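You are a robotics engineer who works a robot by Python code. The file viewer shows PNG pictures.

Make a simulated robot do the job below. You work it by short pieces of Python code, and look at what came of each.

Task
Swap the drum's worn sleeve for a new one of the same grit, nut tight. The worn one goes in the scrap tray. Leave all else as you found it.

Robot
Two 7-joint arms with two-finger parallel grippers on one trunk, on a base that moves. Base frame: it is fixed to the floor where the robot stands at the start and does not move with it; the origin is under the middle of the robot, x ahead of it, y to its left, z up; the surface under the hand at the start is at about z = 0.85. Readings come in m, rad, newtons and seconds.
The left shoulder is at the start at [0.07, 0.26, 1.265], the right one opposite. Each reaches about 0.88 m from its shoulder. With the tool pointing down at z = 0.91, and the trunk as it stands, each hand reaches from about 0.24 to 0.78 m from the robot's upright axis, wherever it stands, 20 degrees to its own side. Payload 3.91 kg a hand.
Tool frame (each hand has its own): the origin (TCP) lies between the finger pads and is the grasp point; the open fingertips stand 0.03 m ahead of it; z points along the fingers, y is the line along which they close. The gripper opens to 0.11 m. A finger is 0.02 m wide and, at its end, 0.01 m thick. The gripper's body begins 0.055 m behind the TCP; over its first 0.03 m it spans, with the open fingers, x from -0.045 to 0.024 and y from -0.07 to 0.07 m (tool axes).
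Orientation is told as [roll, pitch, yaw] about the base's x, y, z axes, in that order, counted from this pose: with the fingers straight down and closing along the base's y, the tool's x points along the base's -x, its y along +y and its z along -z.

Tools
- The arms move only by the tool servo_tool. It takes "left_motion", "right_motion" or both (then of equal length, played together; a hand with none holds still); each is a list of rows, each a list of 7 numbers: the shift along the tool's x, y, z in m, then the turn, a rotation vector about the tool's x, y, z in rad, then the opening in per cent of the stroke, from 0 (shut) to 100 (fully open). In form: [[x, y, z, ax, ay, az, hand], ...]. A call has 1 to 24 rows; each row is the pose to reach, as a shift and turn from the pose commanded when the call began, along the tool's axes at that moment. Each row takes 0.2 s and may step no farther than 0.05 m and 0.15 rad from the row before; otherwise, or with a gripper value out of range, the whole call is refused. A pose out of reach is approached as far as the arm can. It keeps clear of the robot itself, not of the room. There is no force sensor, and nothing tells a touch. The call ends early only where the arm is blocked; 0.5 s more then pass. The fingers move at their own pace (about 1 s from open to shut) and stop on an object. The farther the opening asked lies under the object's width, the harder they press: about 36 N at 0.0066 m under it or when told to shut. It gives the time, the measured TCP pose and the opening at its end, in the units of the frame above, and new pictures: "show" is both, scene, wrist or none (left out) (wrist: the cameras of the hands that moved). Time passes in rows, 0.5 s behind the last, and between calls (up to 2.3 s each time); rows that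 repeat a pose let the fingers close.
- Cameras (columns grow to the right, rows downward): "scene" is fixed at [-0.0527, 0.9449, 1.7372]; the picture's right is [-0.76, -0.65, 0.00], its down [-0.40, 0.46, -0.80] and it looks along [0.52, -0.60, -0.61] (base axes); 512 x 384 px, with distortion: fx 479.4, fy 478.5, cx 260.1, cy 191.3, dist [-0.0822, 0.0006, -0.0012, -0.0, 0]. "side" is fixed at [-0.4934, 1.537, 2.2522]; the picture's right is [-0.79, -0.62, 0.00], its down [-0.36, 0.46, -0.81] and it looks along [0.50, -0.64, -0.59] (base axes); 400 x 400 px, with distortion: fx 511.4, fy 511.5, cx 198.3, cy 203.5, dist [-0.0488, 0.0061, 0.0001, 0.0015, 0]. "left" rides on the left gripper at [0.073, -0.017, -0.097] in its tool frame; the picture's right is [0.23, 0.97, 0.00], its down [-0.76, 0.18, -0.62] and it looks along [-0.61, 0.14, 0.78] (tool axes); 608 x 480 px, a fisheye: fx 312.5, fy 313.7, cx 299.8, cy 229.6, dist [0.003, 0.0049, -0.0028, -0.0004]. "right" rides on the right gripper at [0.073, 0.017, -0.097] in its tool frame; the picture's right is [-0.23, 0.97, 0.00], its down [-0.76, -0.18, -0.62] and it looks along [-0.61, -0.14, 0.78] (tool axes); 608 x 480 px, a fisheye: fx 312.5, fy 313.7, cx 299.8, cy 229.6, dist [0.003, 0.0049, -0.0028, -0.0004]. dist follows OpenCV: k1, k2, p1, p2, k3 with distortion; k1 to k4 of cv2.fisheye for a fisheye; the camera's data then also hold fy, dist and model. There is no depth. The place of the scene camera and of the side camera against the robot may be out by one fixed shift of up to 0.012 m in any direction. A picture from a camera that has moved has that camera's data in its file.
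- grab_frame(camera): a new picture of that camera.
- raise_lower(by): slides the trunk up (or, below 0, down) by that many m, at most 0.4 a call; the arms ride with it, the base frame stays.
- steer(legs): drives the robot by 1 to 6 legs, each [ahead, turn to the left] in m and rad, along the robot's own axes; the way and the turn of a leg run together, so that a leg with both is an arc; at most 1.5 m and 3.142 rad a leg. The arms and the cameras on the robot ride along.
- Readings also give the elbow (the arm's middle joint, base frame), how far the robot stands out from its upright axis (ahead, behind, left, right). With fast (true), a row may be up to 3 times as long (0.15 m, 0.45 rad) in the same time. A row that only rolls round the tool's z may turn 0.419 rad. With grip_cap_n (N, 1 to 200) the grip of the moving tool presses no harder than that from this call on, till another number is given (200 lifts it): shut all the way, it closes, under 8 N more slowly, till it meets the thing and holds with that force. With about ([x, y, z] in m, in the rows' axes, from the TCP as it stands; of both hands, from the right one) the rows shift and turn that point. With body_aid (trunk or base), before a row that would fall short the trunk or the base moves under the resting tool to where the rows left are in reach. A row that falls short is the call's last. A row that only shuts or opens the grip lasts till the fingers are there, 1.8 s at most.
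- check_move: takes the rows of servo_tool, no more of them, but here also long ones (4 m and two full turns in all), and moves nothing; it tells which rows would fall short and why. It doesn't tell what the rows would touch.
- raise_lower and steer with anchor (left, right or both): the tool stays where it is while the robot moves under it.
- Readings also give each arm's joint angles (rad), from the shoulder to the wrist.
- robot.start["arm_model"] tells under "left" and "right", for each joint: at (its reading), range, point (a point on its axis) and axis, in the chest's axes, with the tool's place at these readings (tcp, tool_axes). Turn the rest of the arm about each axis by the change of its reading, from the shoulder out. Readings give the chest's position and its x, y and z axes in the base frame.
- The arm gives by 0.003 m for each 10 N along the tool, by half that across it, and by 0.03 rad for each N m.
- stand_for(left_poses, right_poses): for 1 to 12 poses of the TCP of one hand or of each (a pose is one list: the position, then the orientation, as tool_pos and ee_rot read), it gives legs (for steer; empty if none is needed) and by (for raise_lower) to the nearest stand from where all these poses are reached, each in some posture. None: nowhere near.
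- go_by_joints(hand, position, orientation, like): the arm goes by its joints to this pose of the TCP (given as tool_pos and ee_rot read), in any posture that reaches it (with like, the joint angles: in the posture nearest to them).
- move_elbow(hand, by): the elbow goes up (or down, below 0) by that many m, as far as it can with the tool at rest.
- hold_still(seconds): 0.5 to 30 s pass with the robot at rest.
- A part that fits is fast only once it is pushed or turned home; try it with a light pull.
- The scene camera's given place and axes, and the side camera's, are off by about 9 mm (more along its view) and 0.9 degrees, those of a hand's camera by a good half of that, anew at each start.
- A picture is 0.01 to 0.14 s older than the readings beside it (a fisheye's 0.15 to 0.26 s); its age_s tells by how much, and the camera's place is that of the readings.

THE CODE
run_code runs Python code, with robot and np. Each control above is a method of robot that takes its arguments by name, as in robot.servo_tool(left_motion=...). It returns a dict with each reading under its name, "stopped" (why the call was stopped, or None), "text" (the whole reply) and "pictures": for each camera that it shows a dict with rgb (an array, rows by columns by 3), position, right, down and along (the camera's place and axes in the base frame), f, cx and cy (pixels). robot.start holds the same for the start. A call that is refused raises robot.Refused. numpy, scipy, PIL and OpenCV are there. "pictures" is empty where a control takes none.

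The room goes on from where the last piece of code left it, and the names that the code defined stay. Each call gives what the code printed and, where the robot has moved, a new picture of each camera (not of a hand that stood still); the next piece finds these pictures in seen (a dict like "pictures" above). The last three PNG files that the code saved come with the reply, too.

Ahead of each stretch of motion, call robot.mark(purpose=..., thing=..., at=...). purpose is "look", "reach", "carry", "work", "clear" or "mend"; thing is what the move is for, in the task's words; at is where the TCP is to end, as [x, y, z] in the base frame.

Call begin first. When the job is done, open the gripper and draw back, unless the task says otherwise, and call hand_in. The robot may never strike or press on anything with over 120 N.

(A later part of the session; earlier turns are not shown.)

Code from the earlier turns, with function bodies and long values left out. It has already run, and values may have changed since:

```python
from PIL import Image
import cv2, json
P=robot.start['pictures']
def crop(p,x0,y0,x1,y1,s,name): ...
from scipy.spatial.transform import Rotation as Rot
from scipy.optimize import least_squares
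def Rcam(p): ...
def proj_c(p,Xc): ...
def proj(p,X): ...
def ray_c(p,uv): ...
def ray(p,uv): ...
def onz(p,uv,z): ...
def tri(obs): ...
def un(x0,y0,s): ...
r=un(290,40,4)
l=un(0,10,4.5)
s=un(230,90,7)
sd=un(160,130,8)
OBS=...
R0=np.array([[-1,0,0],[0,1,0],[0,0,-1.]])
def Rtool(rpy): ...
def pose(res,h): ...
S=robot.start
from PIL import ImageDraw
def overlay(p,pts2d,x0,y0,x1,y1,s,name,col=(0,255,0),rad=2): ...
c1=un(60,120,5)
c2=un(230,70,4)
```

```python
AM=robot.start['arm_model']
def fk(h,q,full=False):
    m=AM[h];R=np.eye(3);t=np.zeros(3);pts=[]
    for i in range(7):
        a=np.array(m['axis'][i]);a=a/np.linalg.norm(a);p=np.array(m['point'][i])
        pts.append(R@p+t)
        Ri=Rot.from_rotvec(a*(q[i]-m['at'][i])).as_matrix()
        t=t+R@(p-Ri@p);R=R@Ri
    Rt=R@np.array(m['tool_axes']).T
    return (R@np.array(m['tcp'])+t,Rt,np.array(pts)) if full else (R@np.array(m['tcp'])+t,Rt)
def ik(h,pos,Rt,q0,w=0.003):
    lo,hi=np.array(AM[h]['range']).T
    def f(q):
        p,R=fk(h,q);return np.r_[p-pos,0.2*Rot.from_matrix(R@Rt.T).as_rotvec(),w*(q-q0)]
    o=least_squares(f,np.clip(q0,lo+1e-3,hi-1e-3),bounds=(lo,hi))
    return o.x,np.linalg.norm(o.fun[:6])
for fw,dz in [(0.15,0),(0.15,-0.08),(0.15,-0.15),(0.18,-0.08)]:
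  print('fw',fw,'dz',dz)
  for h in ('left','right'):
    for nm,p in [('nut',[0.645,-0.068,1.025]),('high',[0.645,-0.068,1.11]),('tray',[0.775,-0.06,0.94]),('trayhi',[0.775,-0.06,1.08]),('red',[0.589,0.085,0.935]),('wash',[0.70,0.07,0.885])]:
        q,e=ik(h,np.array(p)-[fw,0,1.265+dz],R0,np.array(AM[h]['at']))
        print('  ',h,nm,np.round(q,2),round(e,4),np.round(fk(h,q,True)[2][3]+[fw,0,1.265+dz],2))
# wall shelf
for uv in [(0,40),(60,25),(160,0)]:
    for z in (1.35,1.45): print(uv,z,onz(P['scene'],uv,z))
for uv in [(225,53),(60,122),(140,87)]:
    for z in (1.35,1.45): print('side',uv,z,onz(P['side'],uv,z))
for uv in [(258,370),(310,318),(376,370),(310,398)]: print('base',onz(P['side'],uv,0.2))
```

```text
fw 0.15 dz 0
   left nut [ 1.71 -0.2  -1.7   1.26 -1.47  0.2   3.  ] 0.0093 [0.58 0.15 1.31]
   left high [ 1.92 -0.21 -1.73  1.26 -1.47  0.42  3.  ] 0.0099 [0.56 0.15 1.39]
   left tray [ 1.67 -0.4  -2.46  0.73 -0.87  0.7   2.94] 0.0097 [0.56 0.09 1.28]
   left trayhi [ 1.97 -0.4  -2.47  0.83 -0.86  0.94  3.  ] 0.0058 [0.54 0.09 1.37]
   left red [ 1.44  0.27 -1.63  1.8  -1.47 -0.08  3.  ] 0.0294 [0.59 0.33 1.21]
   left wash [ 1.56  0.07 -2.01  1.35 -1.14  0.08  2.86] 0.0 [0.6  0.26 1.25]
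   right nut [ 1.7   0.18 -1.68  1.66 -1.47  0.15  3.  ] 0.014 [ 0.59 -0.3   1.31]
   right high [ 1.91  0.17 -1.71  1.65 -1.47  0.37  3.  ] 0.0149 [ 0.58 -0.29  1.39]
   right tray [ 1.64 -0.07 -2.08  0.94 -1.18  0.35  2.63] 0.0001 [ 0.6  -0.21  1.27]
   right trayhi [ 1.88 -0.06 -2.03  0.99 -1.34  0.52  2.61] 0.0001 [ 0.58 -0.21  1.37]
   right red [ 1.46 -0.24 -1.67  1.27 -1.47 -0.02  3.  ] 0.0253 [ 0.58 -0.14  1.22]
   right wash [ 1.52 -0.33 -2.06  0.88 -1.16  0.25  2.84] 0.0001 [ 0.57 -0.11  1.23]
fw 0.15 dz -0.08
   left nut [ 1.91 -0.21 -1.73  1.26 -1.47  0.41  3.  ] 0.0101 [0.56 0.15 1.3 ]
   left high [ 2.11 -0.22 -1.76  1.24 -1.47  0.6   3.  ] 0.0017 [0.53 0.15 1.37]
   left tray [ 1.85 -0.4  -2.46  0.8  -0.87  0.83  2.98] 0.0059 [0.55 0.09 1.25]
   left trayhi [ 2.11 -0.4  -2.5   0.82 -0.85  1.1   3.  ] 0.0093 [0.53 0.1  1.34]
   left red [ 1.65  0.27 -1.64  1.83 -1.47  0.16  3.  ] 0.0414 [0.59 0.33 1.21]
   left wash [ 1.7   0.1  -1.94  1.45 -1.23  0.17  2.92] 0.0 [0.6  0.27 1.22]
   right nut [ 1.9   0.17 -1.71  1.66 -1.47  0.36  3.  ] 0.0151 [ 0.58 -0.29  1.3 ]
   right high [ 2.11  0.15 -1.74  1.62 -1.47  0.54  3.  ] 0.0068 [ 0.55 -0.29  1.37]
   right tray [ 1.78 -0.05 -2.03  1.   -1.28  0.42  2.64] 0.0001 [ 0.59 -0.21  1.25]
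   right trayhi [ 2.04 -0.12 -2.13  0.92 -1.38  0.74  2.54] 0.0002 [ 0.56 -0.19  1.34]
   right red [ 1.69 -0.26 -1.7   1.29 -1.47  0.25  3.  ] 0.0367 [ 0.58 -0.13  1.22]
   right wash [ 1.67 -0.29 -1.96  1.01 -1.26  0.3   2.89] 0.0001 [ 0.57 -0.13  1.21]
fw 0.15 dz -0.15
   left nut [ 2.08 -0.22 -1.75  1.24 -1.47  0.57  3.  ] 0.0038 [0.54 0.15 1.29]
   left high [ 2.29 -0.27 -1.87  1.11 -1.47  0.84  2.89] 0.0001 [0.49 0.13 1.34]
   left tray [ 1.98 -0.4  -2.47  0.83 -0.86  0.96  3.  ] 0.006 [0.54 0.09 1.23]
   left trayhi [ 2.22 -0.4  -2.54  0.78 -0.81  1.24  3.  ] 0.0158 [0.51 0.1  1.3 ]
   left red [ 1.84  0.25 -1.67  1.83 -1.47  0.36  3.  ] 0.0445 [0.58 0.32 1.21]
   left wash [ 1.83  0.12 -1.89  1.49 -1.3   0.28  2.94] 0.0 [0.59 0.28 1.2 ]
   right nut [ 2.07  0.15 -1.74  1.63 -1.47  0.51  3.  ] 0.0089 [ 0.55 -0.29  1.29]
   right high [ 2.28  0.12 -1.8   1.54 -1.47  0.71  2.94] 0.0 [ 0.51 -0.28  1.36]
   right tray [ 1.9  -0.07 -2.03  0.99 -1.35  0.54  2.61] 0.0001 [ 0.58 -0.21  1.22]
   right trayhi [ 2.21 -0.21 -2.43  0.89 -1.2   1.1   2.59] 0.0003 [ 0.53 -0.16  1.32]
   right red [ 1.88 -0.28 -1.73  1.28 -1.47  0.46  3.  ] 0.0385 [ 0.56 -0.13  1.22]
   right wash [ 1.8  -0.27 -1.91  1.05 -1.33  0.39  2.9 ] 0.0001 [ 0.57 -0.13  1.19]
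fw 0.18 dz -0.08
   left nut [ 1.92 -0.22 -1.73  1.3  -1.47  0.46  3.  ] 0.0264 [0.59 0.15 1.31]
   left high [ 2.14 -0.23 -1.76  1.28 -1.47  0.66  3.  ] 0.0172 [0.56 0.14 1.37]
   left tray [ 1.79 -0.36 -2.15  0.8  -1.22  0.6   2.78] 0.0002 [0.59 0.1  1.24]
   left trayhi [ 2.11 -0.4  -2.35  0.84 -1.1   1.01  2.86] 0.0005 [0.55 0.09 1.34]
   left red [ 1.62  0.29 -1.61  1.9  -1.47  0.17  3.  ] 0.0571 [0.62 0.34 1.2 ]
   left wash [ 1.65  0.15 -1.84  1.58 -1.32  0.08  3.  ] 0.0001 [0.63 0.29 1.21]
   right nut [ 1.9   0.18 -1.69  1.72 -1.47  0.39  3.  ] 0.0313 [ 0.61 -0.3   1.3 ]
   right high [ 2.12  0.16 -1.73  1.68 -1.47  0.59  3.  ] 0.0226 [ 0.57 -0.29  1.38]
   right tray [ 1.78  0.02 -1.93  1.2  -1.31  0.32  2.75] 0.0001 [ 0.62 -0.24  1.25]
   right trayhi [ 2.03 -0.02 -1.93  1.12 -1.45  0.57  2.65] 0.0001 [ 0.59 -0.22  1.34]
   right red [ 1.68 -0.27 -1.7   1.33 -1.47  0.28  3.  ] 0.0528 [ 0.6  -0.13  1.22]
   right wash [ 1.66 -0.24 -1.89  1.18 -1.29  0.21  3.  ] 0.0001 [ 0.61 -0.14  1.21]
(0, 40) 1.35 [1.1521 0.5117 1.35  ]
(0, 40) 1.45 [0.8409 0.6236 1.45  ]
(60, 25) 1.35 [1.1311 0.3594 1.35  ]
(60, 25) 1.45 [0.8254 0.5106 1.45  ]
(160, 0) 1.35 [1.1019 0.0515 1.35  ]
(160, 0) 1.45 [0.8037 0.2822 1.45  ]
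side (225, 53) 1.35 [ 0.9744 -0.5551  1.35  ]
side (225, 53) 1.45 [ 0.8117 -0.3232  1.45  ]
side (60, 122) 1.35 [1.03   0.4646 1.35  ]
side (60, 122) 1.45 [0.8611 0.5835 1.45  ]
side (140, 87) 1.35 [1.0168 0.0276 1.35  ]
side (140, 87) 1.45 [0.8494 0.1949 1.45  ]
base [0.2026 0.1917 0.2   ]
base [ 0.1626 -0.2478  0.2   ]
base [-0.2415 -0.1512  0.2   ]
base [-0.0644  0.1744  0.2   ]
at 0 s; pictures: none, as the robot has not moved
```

```python
def ikz(h,pos,q0,w=0.002,margin=0.0):
    lo,hi=np.array(AM[h]['range']).T;lo=lo[:6]+margin;hi=hi[:6]-margin
    def f(q):
        p,R=fk(h,np.r_[q,0]);return np.r_[p-pos,0.2*R[:2,2],0.2*(R[2,2]+1),w*(q-q0[:6])]
    o=least_squares(f,np.clip(q0[:6],lo+1e-3,hi-1e-3),bounds=(lo,hi))
    p,R=fk(h,np.r_[o.x,0]);yaw=Rot.from_matrix(R@R0.T).as_euler('xyz')[2]
    return o.x,np.linalg.norm(o.fun[:6]),yaw
T=[('nut',[0.645,-0.068,1.025]),('high',[0.645,-0.068,1.10]),('tray',[0.775,-0.06,0.94]),('trayhi',[0.75,-0.06,1.08]),('red',[0.589,0.085,0.935]),('redhi',[0.6,0.05,1.08]),('wash',[0.70,0.07,0.885])]
for fw,dz in [(0.08,0),(0.12,0),(0.12,-0.1),(0.16,0)]:
  print('fw',fw,'dz',dz)
  for h in ('left','right'):
    for nm,p in T:
        q,e,yaw=ikz(h,np.array(p)-[fw,0,1.265+dz],np.array(AM[h]['at']),margin=0.02)
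        print('  ',h,nm,np.round(q,2),round(e,4),'yaw@q7=0',round(yaw,2),np.round(fk(h,np.r_[q,0],True)[2][3]+[fw,0,1.265+dz],2))
```

```text
fw 0.08 dz 0
   left nut [ 1.82 -0.31 -2.04  0.99 -1.23  0.49] 0.0 yaw@q7=0 -2.9 [0.5  0.12 1.34]
   left high [ 1.96 -0.31 -2.02  0.97 -1.3   0.63] 0.0001 yaw@q7=0 -2.86 [0.48 0.12 1.39]
   left tray [ 1.61 -0.38 -2.55  0.55 -0.72  0.76] 0.0416 yaw@q7=0 -2.91 [0.5  0.1  1.25]
   left trayhi [ 1.92 -0.38 -2.55  0.73 -0.73  0.97] 0.0255 yaw@q7=0 -3.02 [0.48 0.1  1.36]
   left red [ 1.68  0.16 -1.99  1.65 -1.16  0.07] 0.0 yaw@q7=0 -3.05 [0.53 0.29 1.29]
   left redhi [ 1.93  0.1  -1.87  1.61 -1.3   0.35] 0.0 yaw@q7=0 -3.07 [0.51 0.27 1.39]
   left wash [ 1.55 -0.07 -2.14  0.92 -1.09  0.31] 0.0 yaw@q7=0 -2.64 [0.53 0.21 1.24]
   right nut [ 1.8   0.09 -1.91  1.41 -1.3   0.28] 0.0 yaw@q7=0 2.88 [ 0.52 -0.27  1.34]
   right high [ 1.93  0.09 -1.87  1.39 -1.38  0.4 ] 0.0 yaw@q7=0 2.86 [ 0.51 -0.27  1.39]
   right tray [ 1.57 -0.29 -2.55  0.43 -0.97  0.83] 0.0104 yaw@q7=0 2.58 [ 0.51 -0.14  1.24]
   right trayhi [ 1.9  -0.23 -2.48  0.74 -1.05  0.93] 0.0002 yaw@q7=0 2.64 [ 0.5  -0.15  1.36]
   right red [ 1.64 -0.29 -1.98  1.17 -1.19  0.23] 0.0 yaw@q7=0 3.06 [ 0.5  -0.12  1.28]
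   right redhi [ 1.91 -0.17 -1.85  1.31 -1.33  0.41] 0.0 yaw@q7=0 3.05 [ 0.5  -0.17  1.38]
   right wash [ 1.54 -0.38 -2.36  0.68 -0.91  0.53] 0.0199 yaw@q7=0 2.85 [ 0.49 -0.1   1.23]
fw 0.12 dz 0
   left nut [ 1.83 -0.24 -1.94  1.24 -1.24  0.38] 0.0 yaw@q7=0 -3.06 [0.54 0.14 1.35]
   left high [ 1.97 -0.23 -1.89  1.22 -1.31  0.5 ] 0.0 yaw@q7=0 -3.03 [0.53 0.14 1.4 ]
   left tray [ 1.67 -0.38 -2.54  0.7  -0.72  0.75] 0.024 yaw@q7=0 -3.0 [0.54 0.1  1.27]
   left trayhi [ 1.98 -0.38 -2.48  0.87 -0.79  0.93] 0.0104 yaw@q7=0 -3.05 [0.52 0.1  1.38]
   left red [ 1.68  0.18 -1.98  1.82 -1.17  0.01] 0.0 yaw@q7=0 3.1 [0.57 0.3  1.29]
   left redhi [ 1.94  0.13 -1.83  1.79 -1.29  0.32] 0.0 yaw@q7=0 3.05 [0.55 0.28 1.4 ]
   left wash [ 1.57  0.02 -2.07  1.19 -1.1   0.18] 0.0 yaw@q7=0 -2.78 [0.57 0.24 1.25]
   right nut [ 1.81  0.14 -1.87  1.61 -1.3   0.22] 0.0 yaw@q7=0 3.04 [ 0.56 -0.28  1.35]
   right high [ 1.94  0.15 -1.82  1.61 -1.37  0.36] 0.0 yaw@q7=0 3.02 [ 0.55 -0.29  1.4 ]
   right tray [ 1.64 -0.18 -2.3   0.71 -1.08  0.58] 0.0001 yaw@q7=0 2.59 [ 0.56 -0.17  1.27]
   right trayhi [ 1.88 -0.08 -2.05  0.95 -1.34  0.54] 0.0001 yaw@q7=0 2.59 [ 0.55 -0.2   1.37]
   right red [ 1.64 -0.26 -1.94  1.36 -1.2   0.15] 0.0 yaw@q7=0 -3.08 [ 0.55 -0.13  1.28]
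   right redhi [ 1.92 -0.13 -1.79  1.51 -1.33  0.36] 0.0 yaw@q7=0 -3.07 [ 0.54 -0.18  1.38]
   right wash [ 1.5  -0.38 -2.15  0.69 -1.13  0.37] 0.0041 yaw@q7=0 2.75 [ 0.53 -0.1   1.23]
fw 0.12 dz -0.1
   left nut [ 2.01 -0.24 -1.89  1.2  -1.33  0.55] 0.0 yaw@q7=0 -3.01 [0.52 0.14 1.31]
   left high [ 2.16 -0.28 -1.91  1.08 -1.41  0.73] 0.0 yaw@q7=0 -2.89 [0.49 0.13 1.35]
   left tray [ 1.88 -0.38 -2.55  0.78 -0.71  0.9 ] 0.0195 yaw@q7=0 -3.06 [0.53 0.1  1.24]
   left trayhi [ 2.16 -0.38 -2.55  0.87 -0.68  1.13] 0.014 yaw@q7=0 -3.13 [0.49 0.1  1.34]
   left red [ 1.87  0.21 -1.87  1.9  -1.25  0.2 ] 0.0 yaw@q7=0 3.04 [0.55 0.31 1.27]
   left redhi [ 2.12  0.13 -1.76  1.72 -1.38  0.53] 0.0 yaw@q7=0 3.13 [0.52 0.28 1.36]
   left wash [ 1.75  0.06 -2.    1.32 -1.21  0.28] 0.0 yaw@q7=0 -2.84 [0.57 0.26 1.22]
   right nut [ 1.99  0.14 -1.8   1.59 -1.4   0.41] 0.0 yaw@q7=0 3.01 [ 0.54 -0.28  1.31]
   right high [ 2.14  0.12 -1.81  1.51 -1.45  0.57] 0.0 yaw@q7=0 2.92 [ 0.51 -0.27  1.36]
   right tray [ 1.82 -0.17 -2.24  0.79 -1.21  0.67] 0.0001 yaw@q7=0 2.56 [ 0.55 -0.17  1.24]
   right trayhi [ 2.08 -0.17 -2.25  0.86 -1.34  0.87] 0.0001 yaw@q7=0 2.52 [ 0.52 -0.17  1.33]
   right red [ 1.84 -0.23 -1.83  1.43 -1.29  0.3 ] 0.0 yaw@q7=0 -3.04 [ 0.54 -0.14  1.25]
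   right redhi [ 2.1  -0.14 -1.73  1.42 -1.42  0.55] 0.0 yaw@q7=0 3.13 [ 0.51 -0.18  1.35]
   right wash [ 1.73 -0.36 -2.12  0.85 -1.19  0.5 ] 0.0001 yaw@q7=0 2.83 [ 0.53 -0.1   1.2 ]
fw 0.16 dz 0
   left nut [ 1.84 -0.2  -1.89  1.43 -1.23  0.31] 0.0 yaw@q7=0 3.07 [0.58 0.16 1.35]
   left high [ 1.98 -0.19 -1.82  1.43 -1.3   0.44] 0.0 yaw@q7=0 3.09 [0.57 0.16 1.4 ]
   left tray [ 1.66 -0.38 -2.35  0.74 -0.97  0.62] 0.0084 yaw@q7=0 -2.87 [0.57 0.1  1.27]
   left trayhi [ 1.92 -0.35 -2.15  0.86 -1.23  0.7 ] 0.0001 yaw@q7=0 -2.8 [0.56 0.11 1.37]
   left red [ 1.67  0.18 -1.97  1.97 -1.18 -0.05] 0.0 yaw@q7=0 2.96 [0.61 0.3  1.29]
   left redhi [ 1.95  0.14 -1.79  1.95 -1.27  0.29] 0.0 yaw@q7=0 2.9 [0.58 0.28 1.4 ]
   left wash [ 1.58  0.08 -2.04  1.41 -1.11  0.08] 0.0 yaw@q7=0 -2.92 [0.61 0.26 1.25]
   right nut [ 1.81  0.17 -1.84  1.79 -1.29  0.18] 0.0 yaw@q7=0 -3.1 [ 0.6  -0.29  1.35]
   right high [ 1.95  0.18 -1.78  1.79 -1.36  0.34] 0.0 yaw@q7=0 -3.1 [ 0.58 -0.3   1.4 ]
   right tray [ 1.64 -0.04 -2.04  1.01 -1.19  0.3 ] 0.0 yaw@q7=0 2.67 [ 0.61 -0.22  1.28]
   right trayhi [ 1.89  0.03 -1.92  1.24 -1.36  0.41] 0.0 yaw@q7=0 2.77 [ 0.59 -0.24  1.37]
   right red [ 1.64 -0.25 -1.91  1.52 -1.21  0.09] 0.0 yaw@q7=0 -2.94 [ 0.59 -0.14  1.28]
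   right redhi [ 1.92 -0.12 -1.74  1.68 -1.32  0.33] 0.0 yaw@q7=0 -2.91 [ 0.58 -0.19  1.39]
   right wash [ 1.54 -0.31 -2.08  0.97 -1.13  0.25] 0.0001 yaw@q7=0 2.91 [ 0.58 -0.12  1.24]
at 0 s; pictures: none, as the robot has not moved
```

```python
LOG=[]   # (tag,result,pictures)
def brief(res):
    for h in ('left','right'):
        print(h,res[h+'_tool_pos'],res[h+'_ee_rot'],'gap',res[h+'_finger_gap'],'q',res[h+'_joint angles'])
    print('t',res['time'],'stopped',res['stopped'],'base',res['robot x, y, heading'],'chest',res['chest position'])
def snap(tag,res,cams=('left','right','scene','side')):
    pics={c:robot.grab_frame(camera=c)['pictures'][c] for c in cams}
    LOG.append((tag,res,pics)); return pics
LOG.append(('start',robot.start,P))
robot.mark(purpose='reach',thing='nut on the drum',at=[0.704,0.22,1.17])
res=robot.steer(legs=[[0.14,0.0]])
print(res['text'])
P1=snap('steer',res)
```

```text
time: 2.0
left_tool_pos: [0.7015, 0.22, 1.1703]
left_ee_rot: [0.001, -0.001, -0.004]
left_finger_gap: 0.1101
left_joint angles: [2.103, 0.412, -1.934, 1.532, -1.461, 0.489, 2.628]
left_elbow: [0.5227, 0.3834, 1.4353]
right_tool_pos: [0.6808, -0.274, 1.1247]
right_ee_rot: [0.001, 0.0, -0.004]
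right_finger_gap: 0.1097
right_joint angles: [2.018, 0.578, -1.895, 1.681, -1.461, 0.361, 2.634]
right_elbow: [0.5084, -0.4416, 1.3994]
trunk travel left (down, up): [-0.775, 0.165]
robot x, y, heading: [0.1353, -0.0011, -0.002]
stands out: [0.615, 0.284, 0.463, 0.519]
chest position: [0.1376, -0.0, 1.2658]
chest axes: [[1.0, -0.003, 0.0006], [0.003, 1.0, 0.0001], [-0.0006, -0.0001, 1.0]]
at 2 s; pictures: scene, right, left, side
```

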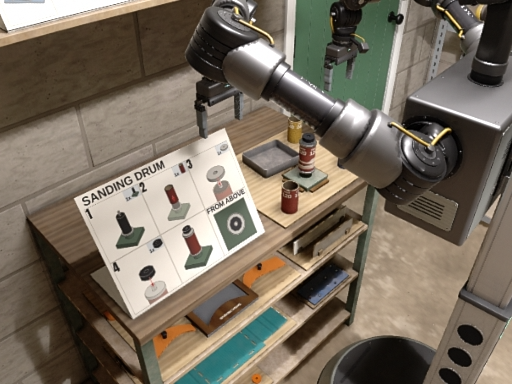

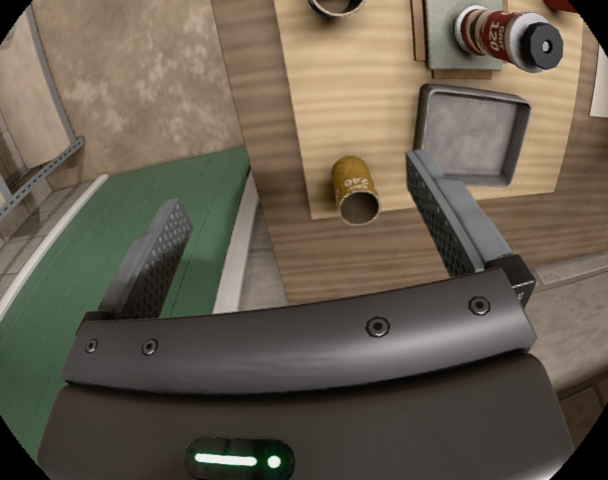

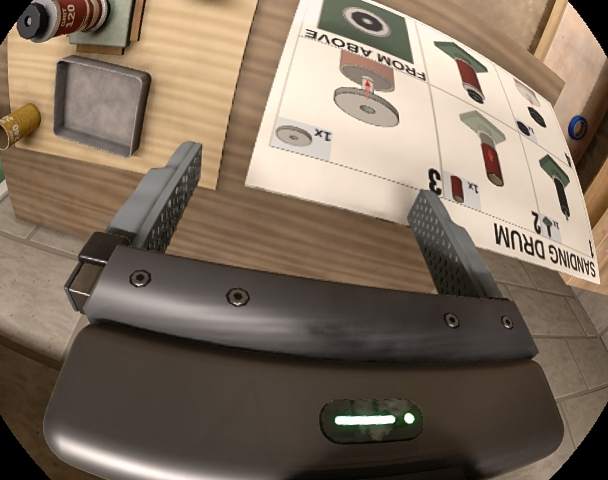

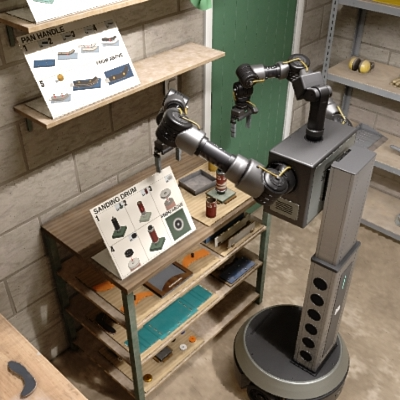

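```python
def avg(cam,n=6):
    ps=[robot.grab_frame(camera=cam)['pictures'][cam] for i in range(n)]
    p=dict(ps[0]);p['rgb']=np.mean([q['rgb'] for q in ps],0).round().astype(np.uint8)
    return p,ps
pl,pls=avg('left');pr,prs=avg('right')
print([q['position'] for q in pls]); print(np.std([q['rgb'].astype(float) for q in pls],0).mean())
P1['left']=pl;P1['right']=pr
crop(pr,290,0,608,240,5,'a.png')
crop(pl,0,0,260,240,5,'b.png')
A=Image.new('RGB',(1600,1200))
for i,(p,x0,y0) in enumerate([(pr,150,185),(pr,390,135),(pl,160,125),(pl,390,175)]):
    A.paste(Image.fromarray(p['rgb']).crop((x0,y0,x0+80,y0+60)).resize((800,600),Image.BICUBIC),((i%2)*800,(i//2)*600))
A.save('c.png')
```

```text
[array([0.6285, 0.202 , 1.2695]), array([0.6285, 0.202 , 1.2695]), array([0.6285, 0.202 , 1.2695]), array([0.6285, 0.202 , 1.2695]), array([0.6285, 0.202 , 1.2695]), array([0.6285, 0.202 , 1.2695])]
4.565695468821473
at 2 s; pictures: a.png, b.png, c.png
```

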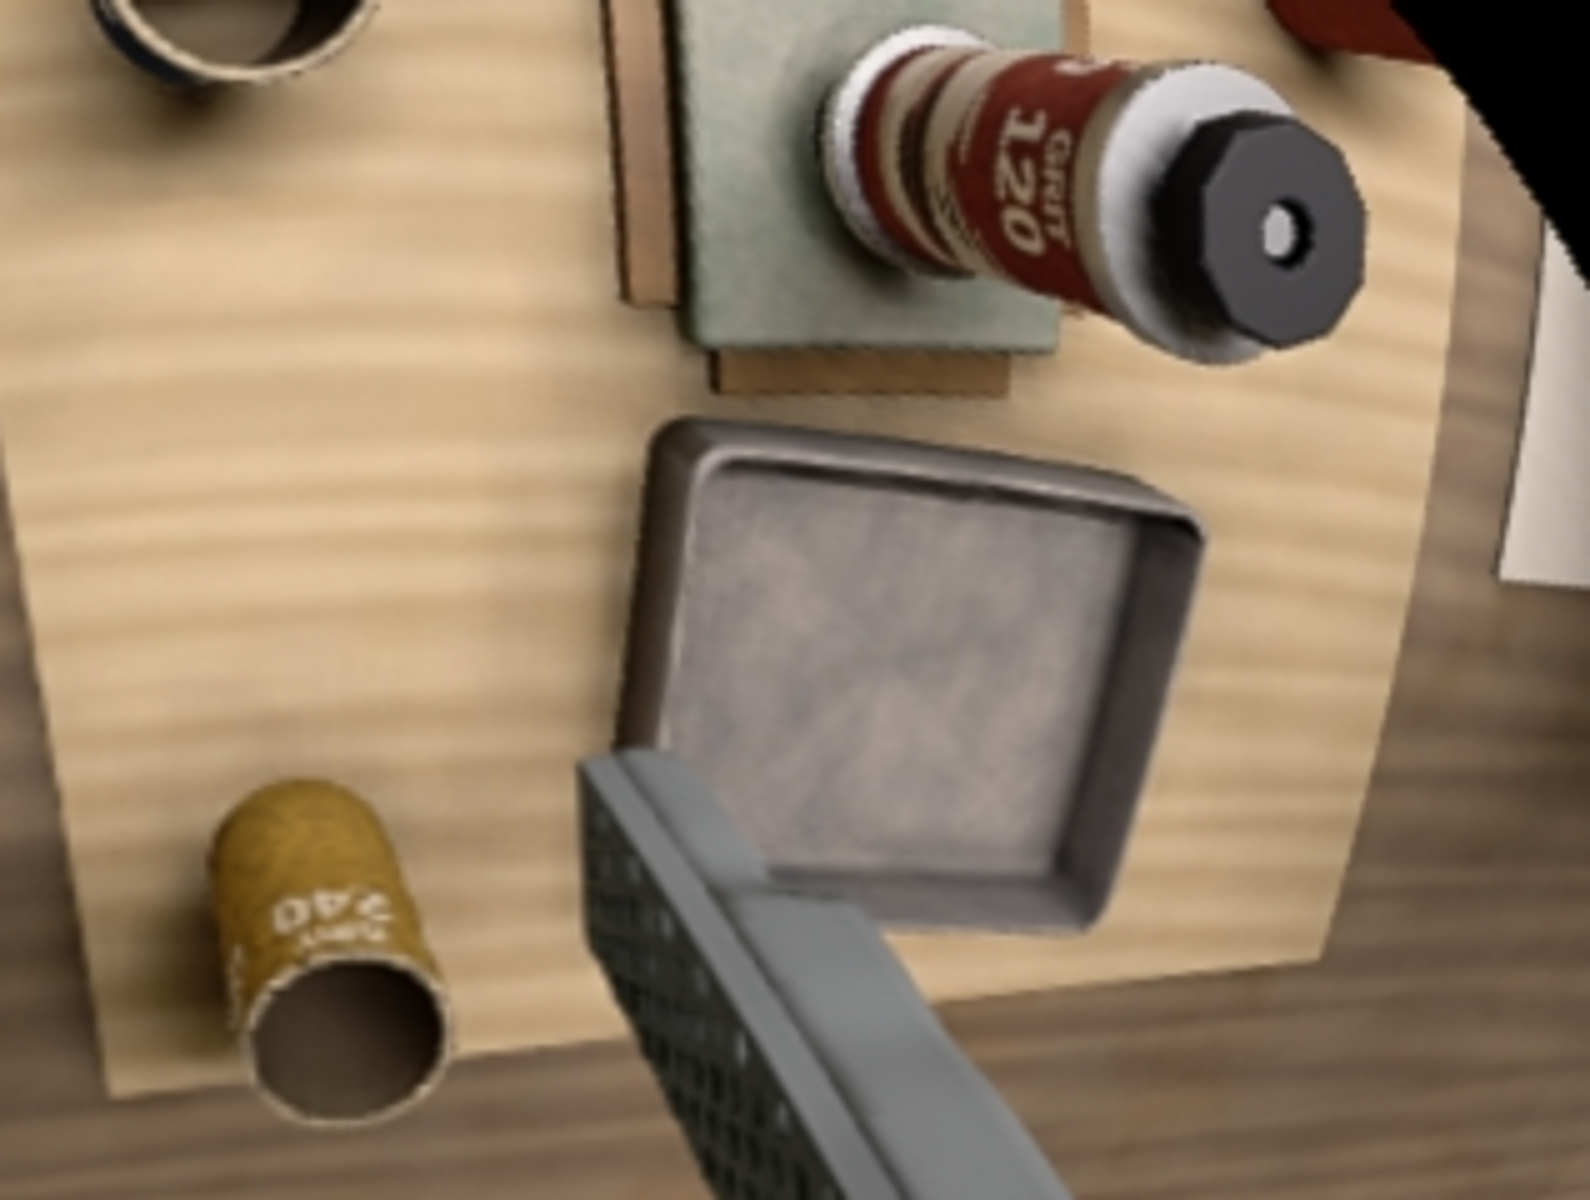

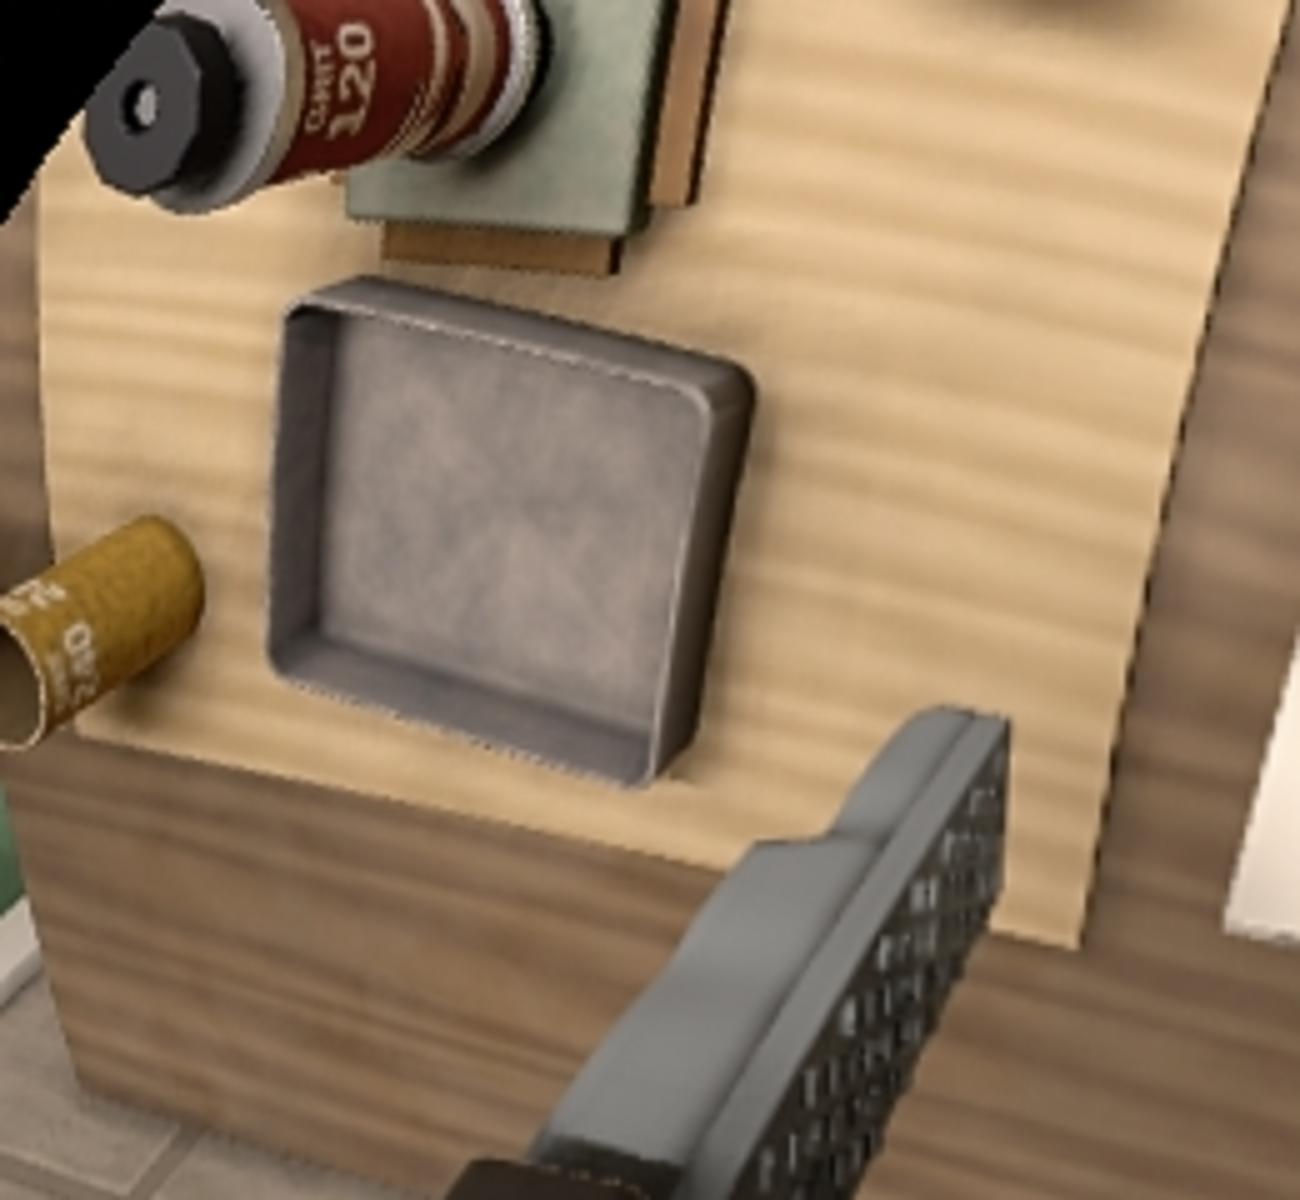

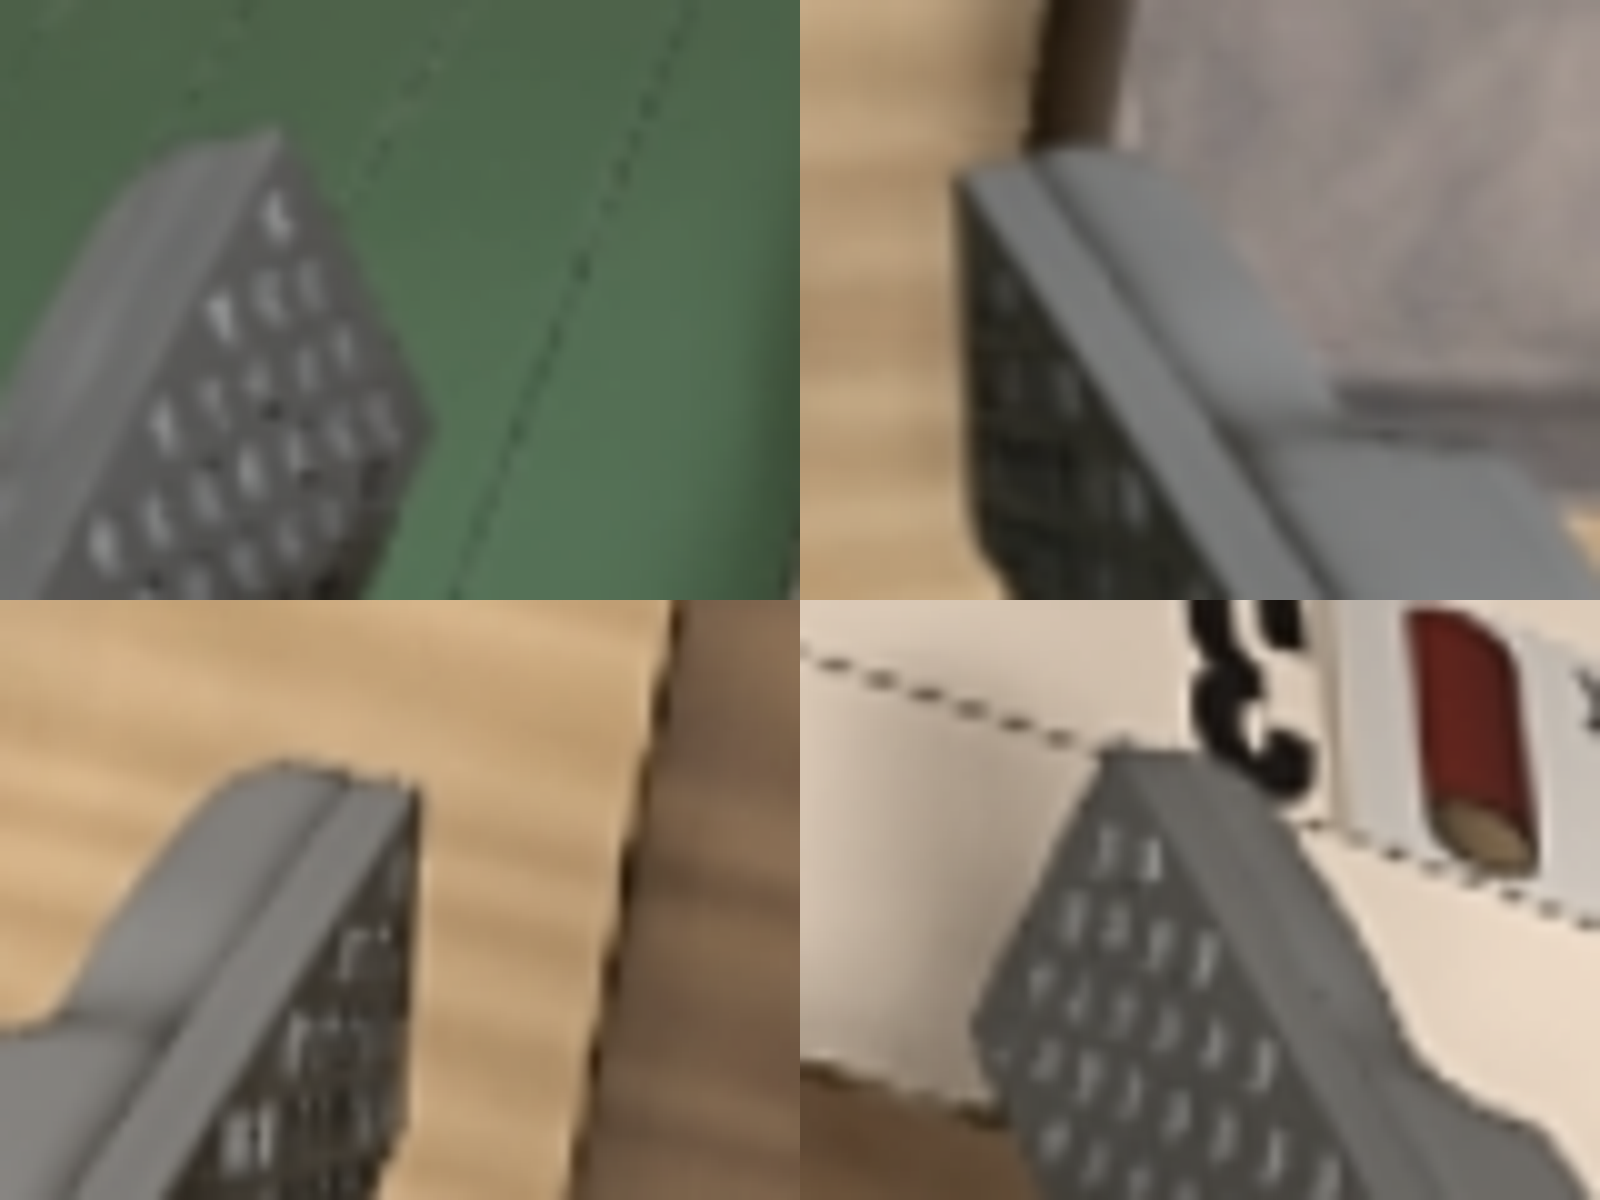

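```python
NOM={'right':(np.array([0.073,0.017,-0.097]),np.array([[-0.2276,0.9738,0],[-0.7622,-0.1779,-0.6225],[-0.606,-0.1417,0.7826]]).T),
     'left':(np.array([0.073,-0.017,-0.097]),np.array([[0.2276,0.9738,0],[-0.7622,0.1779,-0.6225],[-0.606,0.1417,0.7826]]).T)}
def orth(R):
    u,s_,vt=np.linalg.svd(R);return u@vt
NOM={h:(t,orth(R)) for h,(t,R) in NOM.items()}
def meas_pose(res,h,p=None):
    t1,R1=pose(res,h)
    pc,Rc=fk(h,res[h+'_joint angles']);C=np.array(res['chest axes']).T
    t2=np.array(res['chest position'])+C@pc;R2=orth(C@Rc)
    ts=[t1,t2];Rs=[R1,R2];w=[1,.5]
    if p is not None:
        R3=Rcam(p)@NOM[h][1].T;ts.append(p['position']-R3@NOM[h][0]);Rs.append(R3);w.append(.7)
    return np.average(ts,0,w),Rot.from_matrix(Rs).mean(w).as_matrix(),np.array(ts)
VIEWS={}  # name: dict(cam,pic,t,R,obs)
def addview(name,cam,res,p,obs):
    v=dict(cam=cam,pic=p,obs=obs)
    if cam in NOM: v['t'],v['R'],_=meas_pose(res,cam,p)
    VIEWS[name]=v
r1=un(290,0,5);l1=un(0,0,5)
o={c:{k:v[c] for k,v in OBS.items() if c in v} for c in P}
del o['scene']['b_fr']
for c in o:
    for k in ('p_nr','p_nl','p_fl'): o[c].pop(k,None)
o['right'].update(c_n_r=r(596,198),c_n_l=r(820,199),c_r_n=r(529,266),c_l_n=r(868,263),card=r(1133,594))
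o['left'].update(c_n_r=l(362,228),c_n_l=l(571,247),c_r_n=l(312,289),c_l_n=l(624,322),c_l_f=l(606,556),c_f_l=l(548,603))
addview('r0','right',S,P['right'],o['right']);addview('l0','left',S,P['left'],o['left'])
addview('s0','scene',S,P['scene'],o['scene']);addview('d0','side',S,P['side'],o['side'])
addview('r1','right',res,pr,dict(nut=r1(1286,232),yel=r1(347,1041),b_fr=r1(110,1097),b_fl=r1(1322,960),c_f_r=r1(720,393),c_f_l=r1(1007,395),c_r_f=r1(628,302),card=r1(1499,579)))
addview('l1','left',res,pl,dict(nut=l1(141,104),b_fr=l1(76,733),b_fl=l1(1080,949),c_f_r=l1(382,260),c_f_l=l1(610,274),c_l_f=l1(688,205)))
g=un(60,120,3.2)
GR={'right':{'tip':[((1,-1),un(150,185,10)(280,128)),((-1,-1),un(150,185,10)(438,420)),((1,1),un(390,135,10)(155,175)),((-1,1),un(390,135,10)(172,540))],
             'scr':[g(100,722),g(287,726),g(1017,662),g(1342,594)]},
    'left':{'tip':[((1,-1),un(160,125,10)(420,185)),((-1,-1),un(160,125,10)(408,525)),((1,1),un(390,175,10)(310,150)),((-1,1),un(390,175,10)(172,435))],
             'scr':[g(256,505),g(568,566),g(1253,641),g(1430,647)]}}
def BA(verbose=True):
    names=sorted({k for v in VIEWS.values() for k in v['obs']})
    X0={}
    for k in names:
        ob=[(v['pic'],v['obs'][k]) for v in VIEWS.values() if k in v['obs']]
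        X0[k]=tri(ob)[0] if len(ob)>1 else onz(*ob[0],0.86)
    hv=[n for n,v in VIEWS.items() if v['cam'] in NOM]
    cams=['left','right','scene','side']
    g0=np.array([0.0105,0.0,0.03,0.055,0.024,0.03,0.058,-0.06])
    x0=np.r_[np.zeros(24),g0,np.zeros(6*len(hv)),np.concatenate([X0[k] for k in names])]
    def unpack(x):
        cal={}
        for i,c in enumerate(cams):
            d=x[6*i:6*i+6]
            if c in NOM: cal[c]=(NOM[c][0]+d[:3],NOM[c][1]@Rot.from_rotvec(d[3:]).as_matrix())
            else: cal[c]=(P[c]['position']+d[:3],Rcam(P[c])@Rot.from_rotvec(d[3:]).as_matrix())
        po={}
        for i,n in enumerate(hv):
            d=x[32+6*i:38+6*i];po[n]=(VIEWS[n]['t']+d[:3],Rot.from_rotvec(d[3:]).as_matrix()@VIEWS[n]['R'])
        X=dict(zip(names,x[32+6*len(hv):].reshape(-1,3)))
        return cal,x[24:32],po,X
    def f(x,rep=False):
        cal,gp,po,X=unpack(x);out=[]
        for i,c in enumerate(cams):
            k=1 if c in NOM else 1.8
            out+= [x[6*i:6*i+3]/(0.004*k),x[6*i+3:6*i+6]/(0.006*k)]
        out.append((gp-g0)/np.array([.001,.0003,.0007,.0005,.02,.02,.02,.02]))
        for i,n in enumerate(hv): out+=[x[32+6*i:35+6*i]/0.0006,x[35+6*i:38+6*i]/0.0012]
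        for n,v in VIEWS.items():
            tc,Rc=cal[v['cam']]
            if n in po: t,R=po[n];tc=t+R@tc;Rc=R@Rc
            ks=list(v['obs'])
            if not ks: continue
            e=proj_c(v['pic'],(np.array([X[k] for k in ks])-tc)@Rc)-np.array([v['obs'][k] for k in ks])
            if rep: print(n,{k:tuple(np.round(a,1).tolist()) for k,a in zip(ks,e) if np.abs(a).max()>0.7},'rms',e.std().round(2))
            out.append(e.ravel()/0.4)
        for h in NOM:
            tc,Rc=cal[h]
            pts=[[gp[1]+a*gp[0],b*gp[3],gp[2]] for (a,b),uv in GR[h]['tip']]+[[gp[4],y,gp[7]] for y in (-gp[6],-gp[5],gp[5],gp[6])]
            e=proj_c(P[h],(np.array(pts)-tc)@Rc)-np.array([uv for _,uv in GR[h]['tip']]+GR[h]['scr'])
            if rep: print(h,'grip',np.round(e,1).tolist())
            out.append(e.ravel()/0.5)
        # board level, cleat tops level
        for pre,sg in (('b_',0.0005),('c_',0.0005)):
            z=np.array([X[k][2] for k in names if k.startswith(pre)]);out.append((z-z.mean())/sg)
        return np.concatenate(out)
    o=least_squares(f,x0,loss='soft_l1',x_scale=0.01)
    cal,gp,po,X=unpack(o.x)
    if verbose:
        f(o.x,True)
        cov=np.linalg.inv(o.jac.T@o.jac);sg=np.sqrt(np.diag(cov))
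        for i,c in enumerate(cams): print(c,o.x[6*i:6*i+6],'+-',sg[6*i:6*i+6])
        print('grip',gp)
        for i,k in enumerate(names): print(k,X[k],sg[32+6*len(hv)+3*i:][:3])
    return cal,gp,po,X
CAL,GP,PO,XW=BA()
```

```text
r0 {} rms 0.19
l0 {'c_r_n': (-0.0, -0.9)} rms 0.28
s0 {'b_nr': (0.0, -0.8), 'b_nl': (-0.1, -0.8)} rms 0.36
d0 {} rms 0.13
r1 {} rms 0.21
l1 {} rms 0.21
right grip [[0.6, 0.1], [-0.3, 0.4], [0.1, 0.0], [-0.0, -0.8], [0.0, -0.2], [-0.2, -0.2], [0.1, 0.1], [-0.0, 0.2]]
left grip [[0.7, 0.2], [-0.5, 1.2], [0.5, -0.7], [-0.1, -0.3], [-0.2, 0.0], [0.2, -0.2], [-0.1, -0.0], [-0.1, 0.2]]
left [-0.0012 -0.007  -0.0045 -0.0007  0.0023  0.0076] +- [0.0008 0.0004 0.0014 0.0029 0.0019 0.0013]
right [ 0.      0.0048  0.0022  0.0018  0.0013 -0.0099] +- [0.0008 0.0004 0.0013 0.0029 0.002  0.0013]
scene [ 0.0053 -0.0034 -0.0027 -0.004   0.0002 -0.0096] +- [0.0068 0.0052 0.0065 0.0044 0.0044 0.0053]
side [-0.0004  0.0012 -0.0006 -0.0065 -0.0023 -0.001 ] +- [0.007  0.0072 0.0071 0.0033 0.0032 0.0098]
grip [ 0.0095  0.      0.03    0.0552  0.0222  0.0252  0.0459 -0.0624]
b_fl [0.9031 0.1228 0.8562] [0.0021 0.001  0.0023]
b_fr [ 0.8736 -0.2966  0.8561] [0.0022 0.0011 0.0023]
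b_nl [0.5447 0.1482 0.856 ] [0.0013 0.0008 0.0022]
b_nr [ 0.5165 -0.271   0.856 ] [0.0012 0.0009 0.0022]
blue [ 0.589  -0.217   0.9407] [0.0014 0.0007 0.0026]
c_f_l [ 0.7039 -0.0334  0.8633] [0.0015 0.0007 0.002 ]
c_f_r [ 0.6988 -0.114   0.8634] [0.0016 0.0008 0.0021]
c_l_f [ 0.6837 -0.0099  0.8632] [0.0015 0.0008 0.0021]
c_l_n [ 0.6032 -0.004   0.8631] [0.0013 0.0008 0.0021]
c_n_l [ 0.5801 -0.0243  0.8629] [0.0013 0.0008 0.0021]
c_n_r [ 0.5746 -0.1058  0.8633] [0.0013 0.0007 0.0021]
c_r_f [ 0.6743 -0.1347  0.8632] [0.0015 0.0008 0.0021]
c_r_n [ 0.5944 -0.1289  0.8632] [0.0015 0.0007 0.0021]
card [0.7682 0.1813 0.8523] [0.0027 0.004  0.0041]
nut [ 0.6388 -0.0692  1.0114] [0.0011 0.0006 0.0017]
red [0.585  0.0804 0.9402] [0.0012 0.0007 0.0019]
yel [ 0.8103 -0.2321  0.9383] [0.0018 0.0008 0.0022]
at 2 s; pictures: none, as the robot has not moved
```

```python
def calpic(p,h,t,R):
    tc,Rc=CAL[h];q=dict(p);q['position']=t+R@tc;M=R@Rc
    q['right'],q['down'],q['along']=M[:,0],M[:,1],M[:,2];return q
def cview(n):
    v=VIEWS[n]
    if n in PO: return calpic(v['pic'],v['cam'],*PO[n])
    return calpic(v['pic'],v['cam'],np.zeros(3),np.eye(3))
def circ(c,rad,n=40,ph=0): 
    a=ph+np.arange(n)*2*np.pi/n;return np.c_[c[0]+rad*np.cos(a),c[1]+rad*np.sin(a),np.full(n,c[2])]
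def tile(p,pts,cen,w,h_,s,cols=None,gain=1.0):
    x0=int(cen[0]-w/2);y0=int(cen[1]-h_/2)
    rgb=(255*(p['rgb']/255.)**(1/gain)).astype(np.uint8)
    im=Image.fromarray(rgb).crop((x0,y0,x0+w,y0+h_)).resize((w*s,h_*s),Image.BICUBIC);d=ImageDraw.Draw(im)
    C=cols or [(0,255,0),(0,255,255),(255,0,255),(255,255,0),(255,80,0),(80,80,255)]
    for i,X in enumerate(pts):
        for u,v in proj(p,X):
            a=(u+.5-x0)*s-.5;b=(v+.5-y0)*s-.5;d.ellipse((a-1.5,b-1.5,a+1.5,b+1.5),fill=C[i%len(C)])
    return im,(x0,y0,s)
def sheet(ims,name,nc=2):
    w=max(i.width for i in ims);h_=max(i.height for i in ims);A=Image.new('RGB',(w*min(nc,len(ims)),h_*((len(ims)+nc-1)//nc)))
    for i,im in enumerate(ims): A.paste(im,((i%nc)*w,(i//nc)*h_))
    A.save(name)
N=XW['nut']
V=[r1(*a) for a in [(1240,112),(1295,119),(1343,152),(1366,205),(1363,266),(1333,321),(1284,348),(1236,332),(1204,268),(1203,200)]]
pv=cview('r1')
for uv in V:
    X=onz(pv,uv,N[2])-N;print(np.hypot(*X[:2]).round(4),np.degrees(np.arctan2(X[1],X[0])).round(1)%36)
ax=lambda z:np.array([N[0],N[1],z])
pts=[circ(N,0.0165,10,np.radians(12)),circ(ax(0.9985),0.0165,10,np.radians(12)),circ(ax(0.9985),0.024),circ(ax(0.9925),0.024),circ(ax(0.895),0.025)]
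ims=[]
for n in ('r0','r1','l0','l1'):
    p=cview(n);c=proj(p,ax(0.975))[0];ims.append(tile(p,pts,c,110,90,8,gain=1.4)[0])
sheet(ims,'a.png')
```

```text
0.0207 26.599999999999994
0.0185 28.599999999999994
0.019 28.69999999999999
0.0193 34.900000000000006
0.0185 3.799999999999997
0.018 2.8999999999999986
0.0187 0.9
0.0193 3.5
0.0183 1.7999999999999972
0.0179 3.799999999999997
at 2 s; pictures: a.png
```

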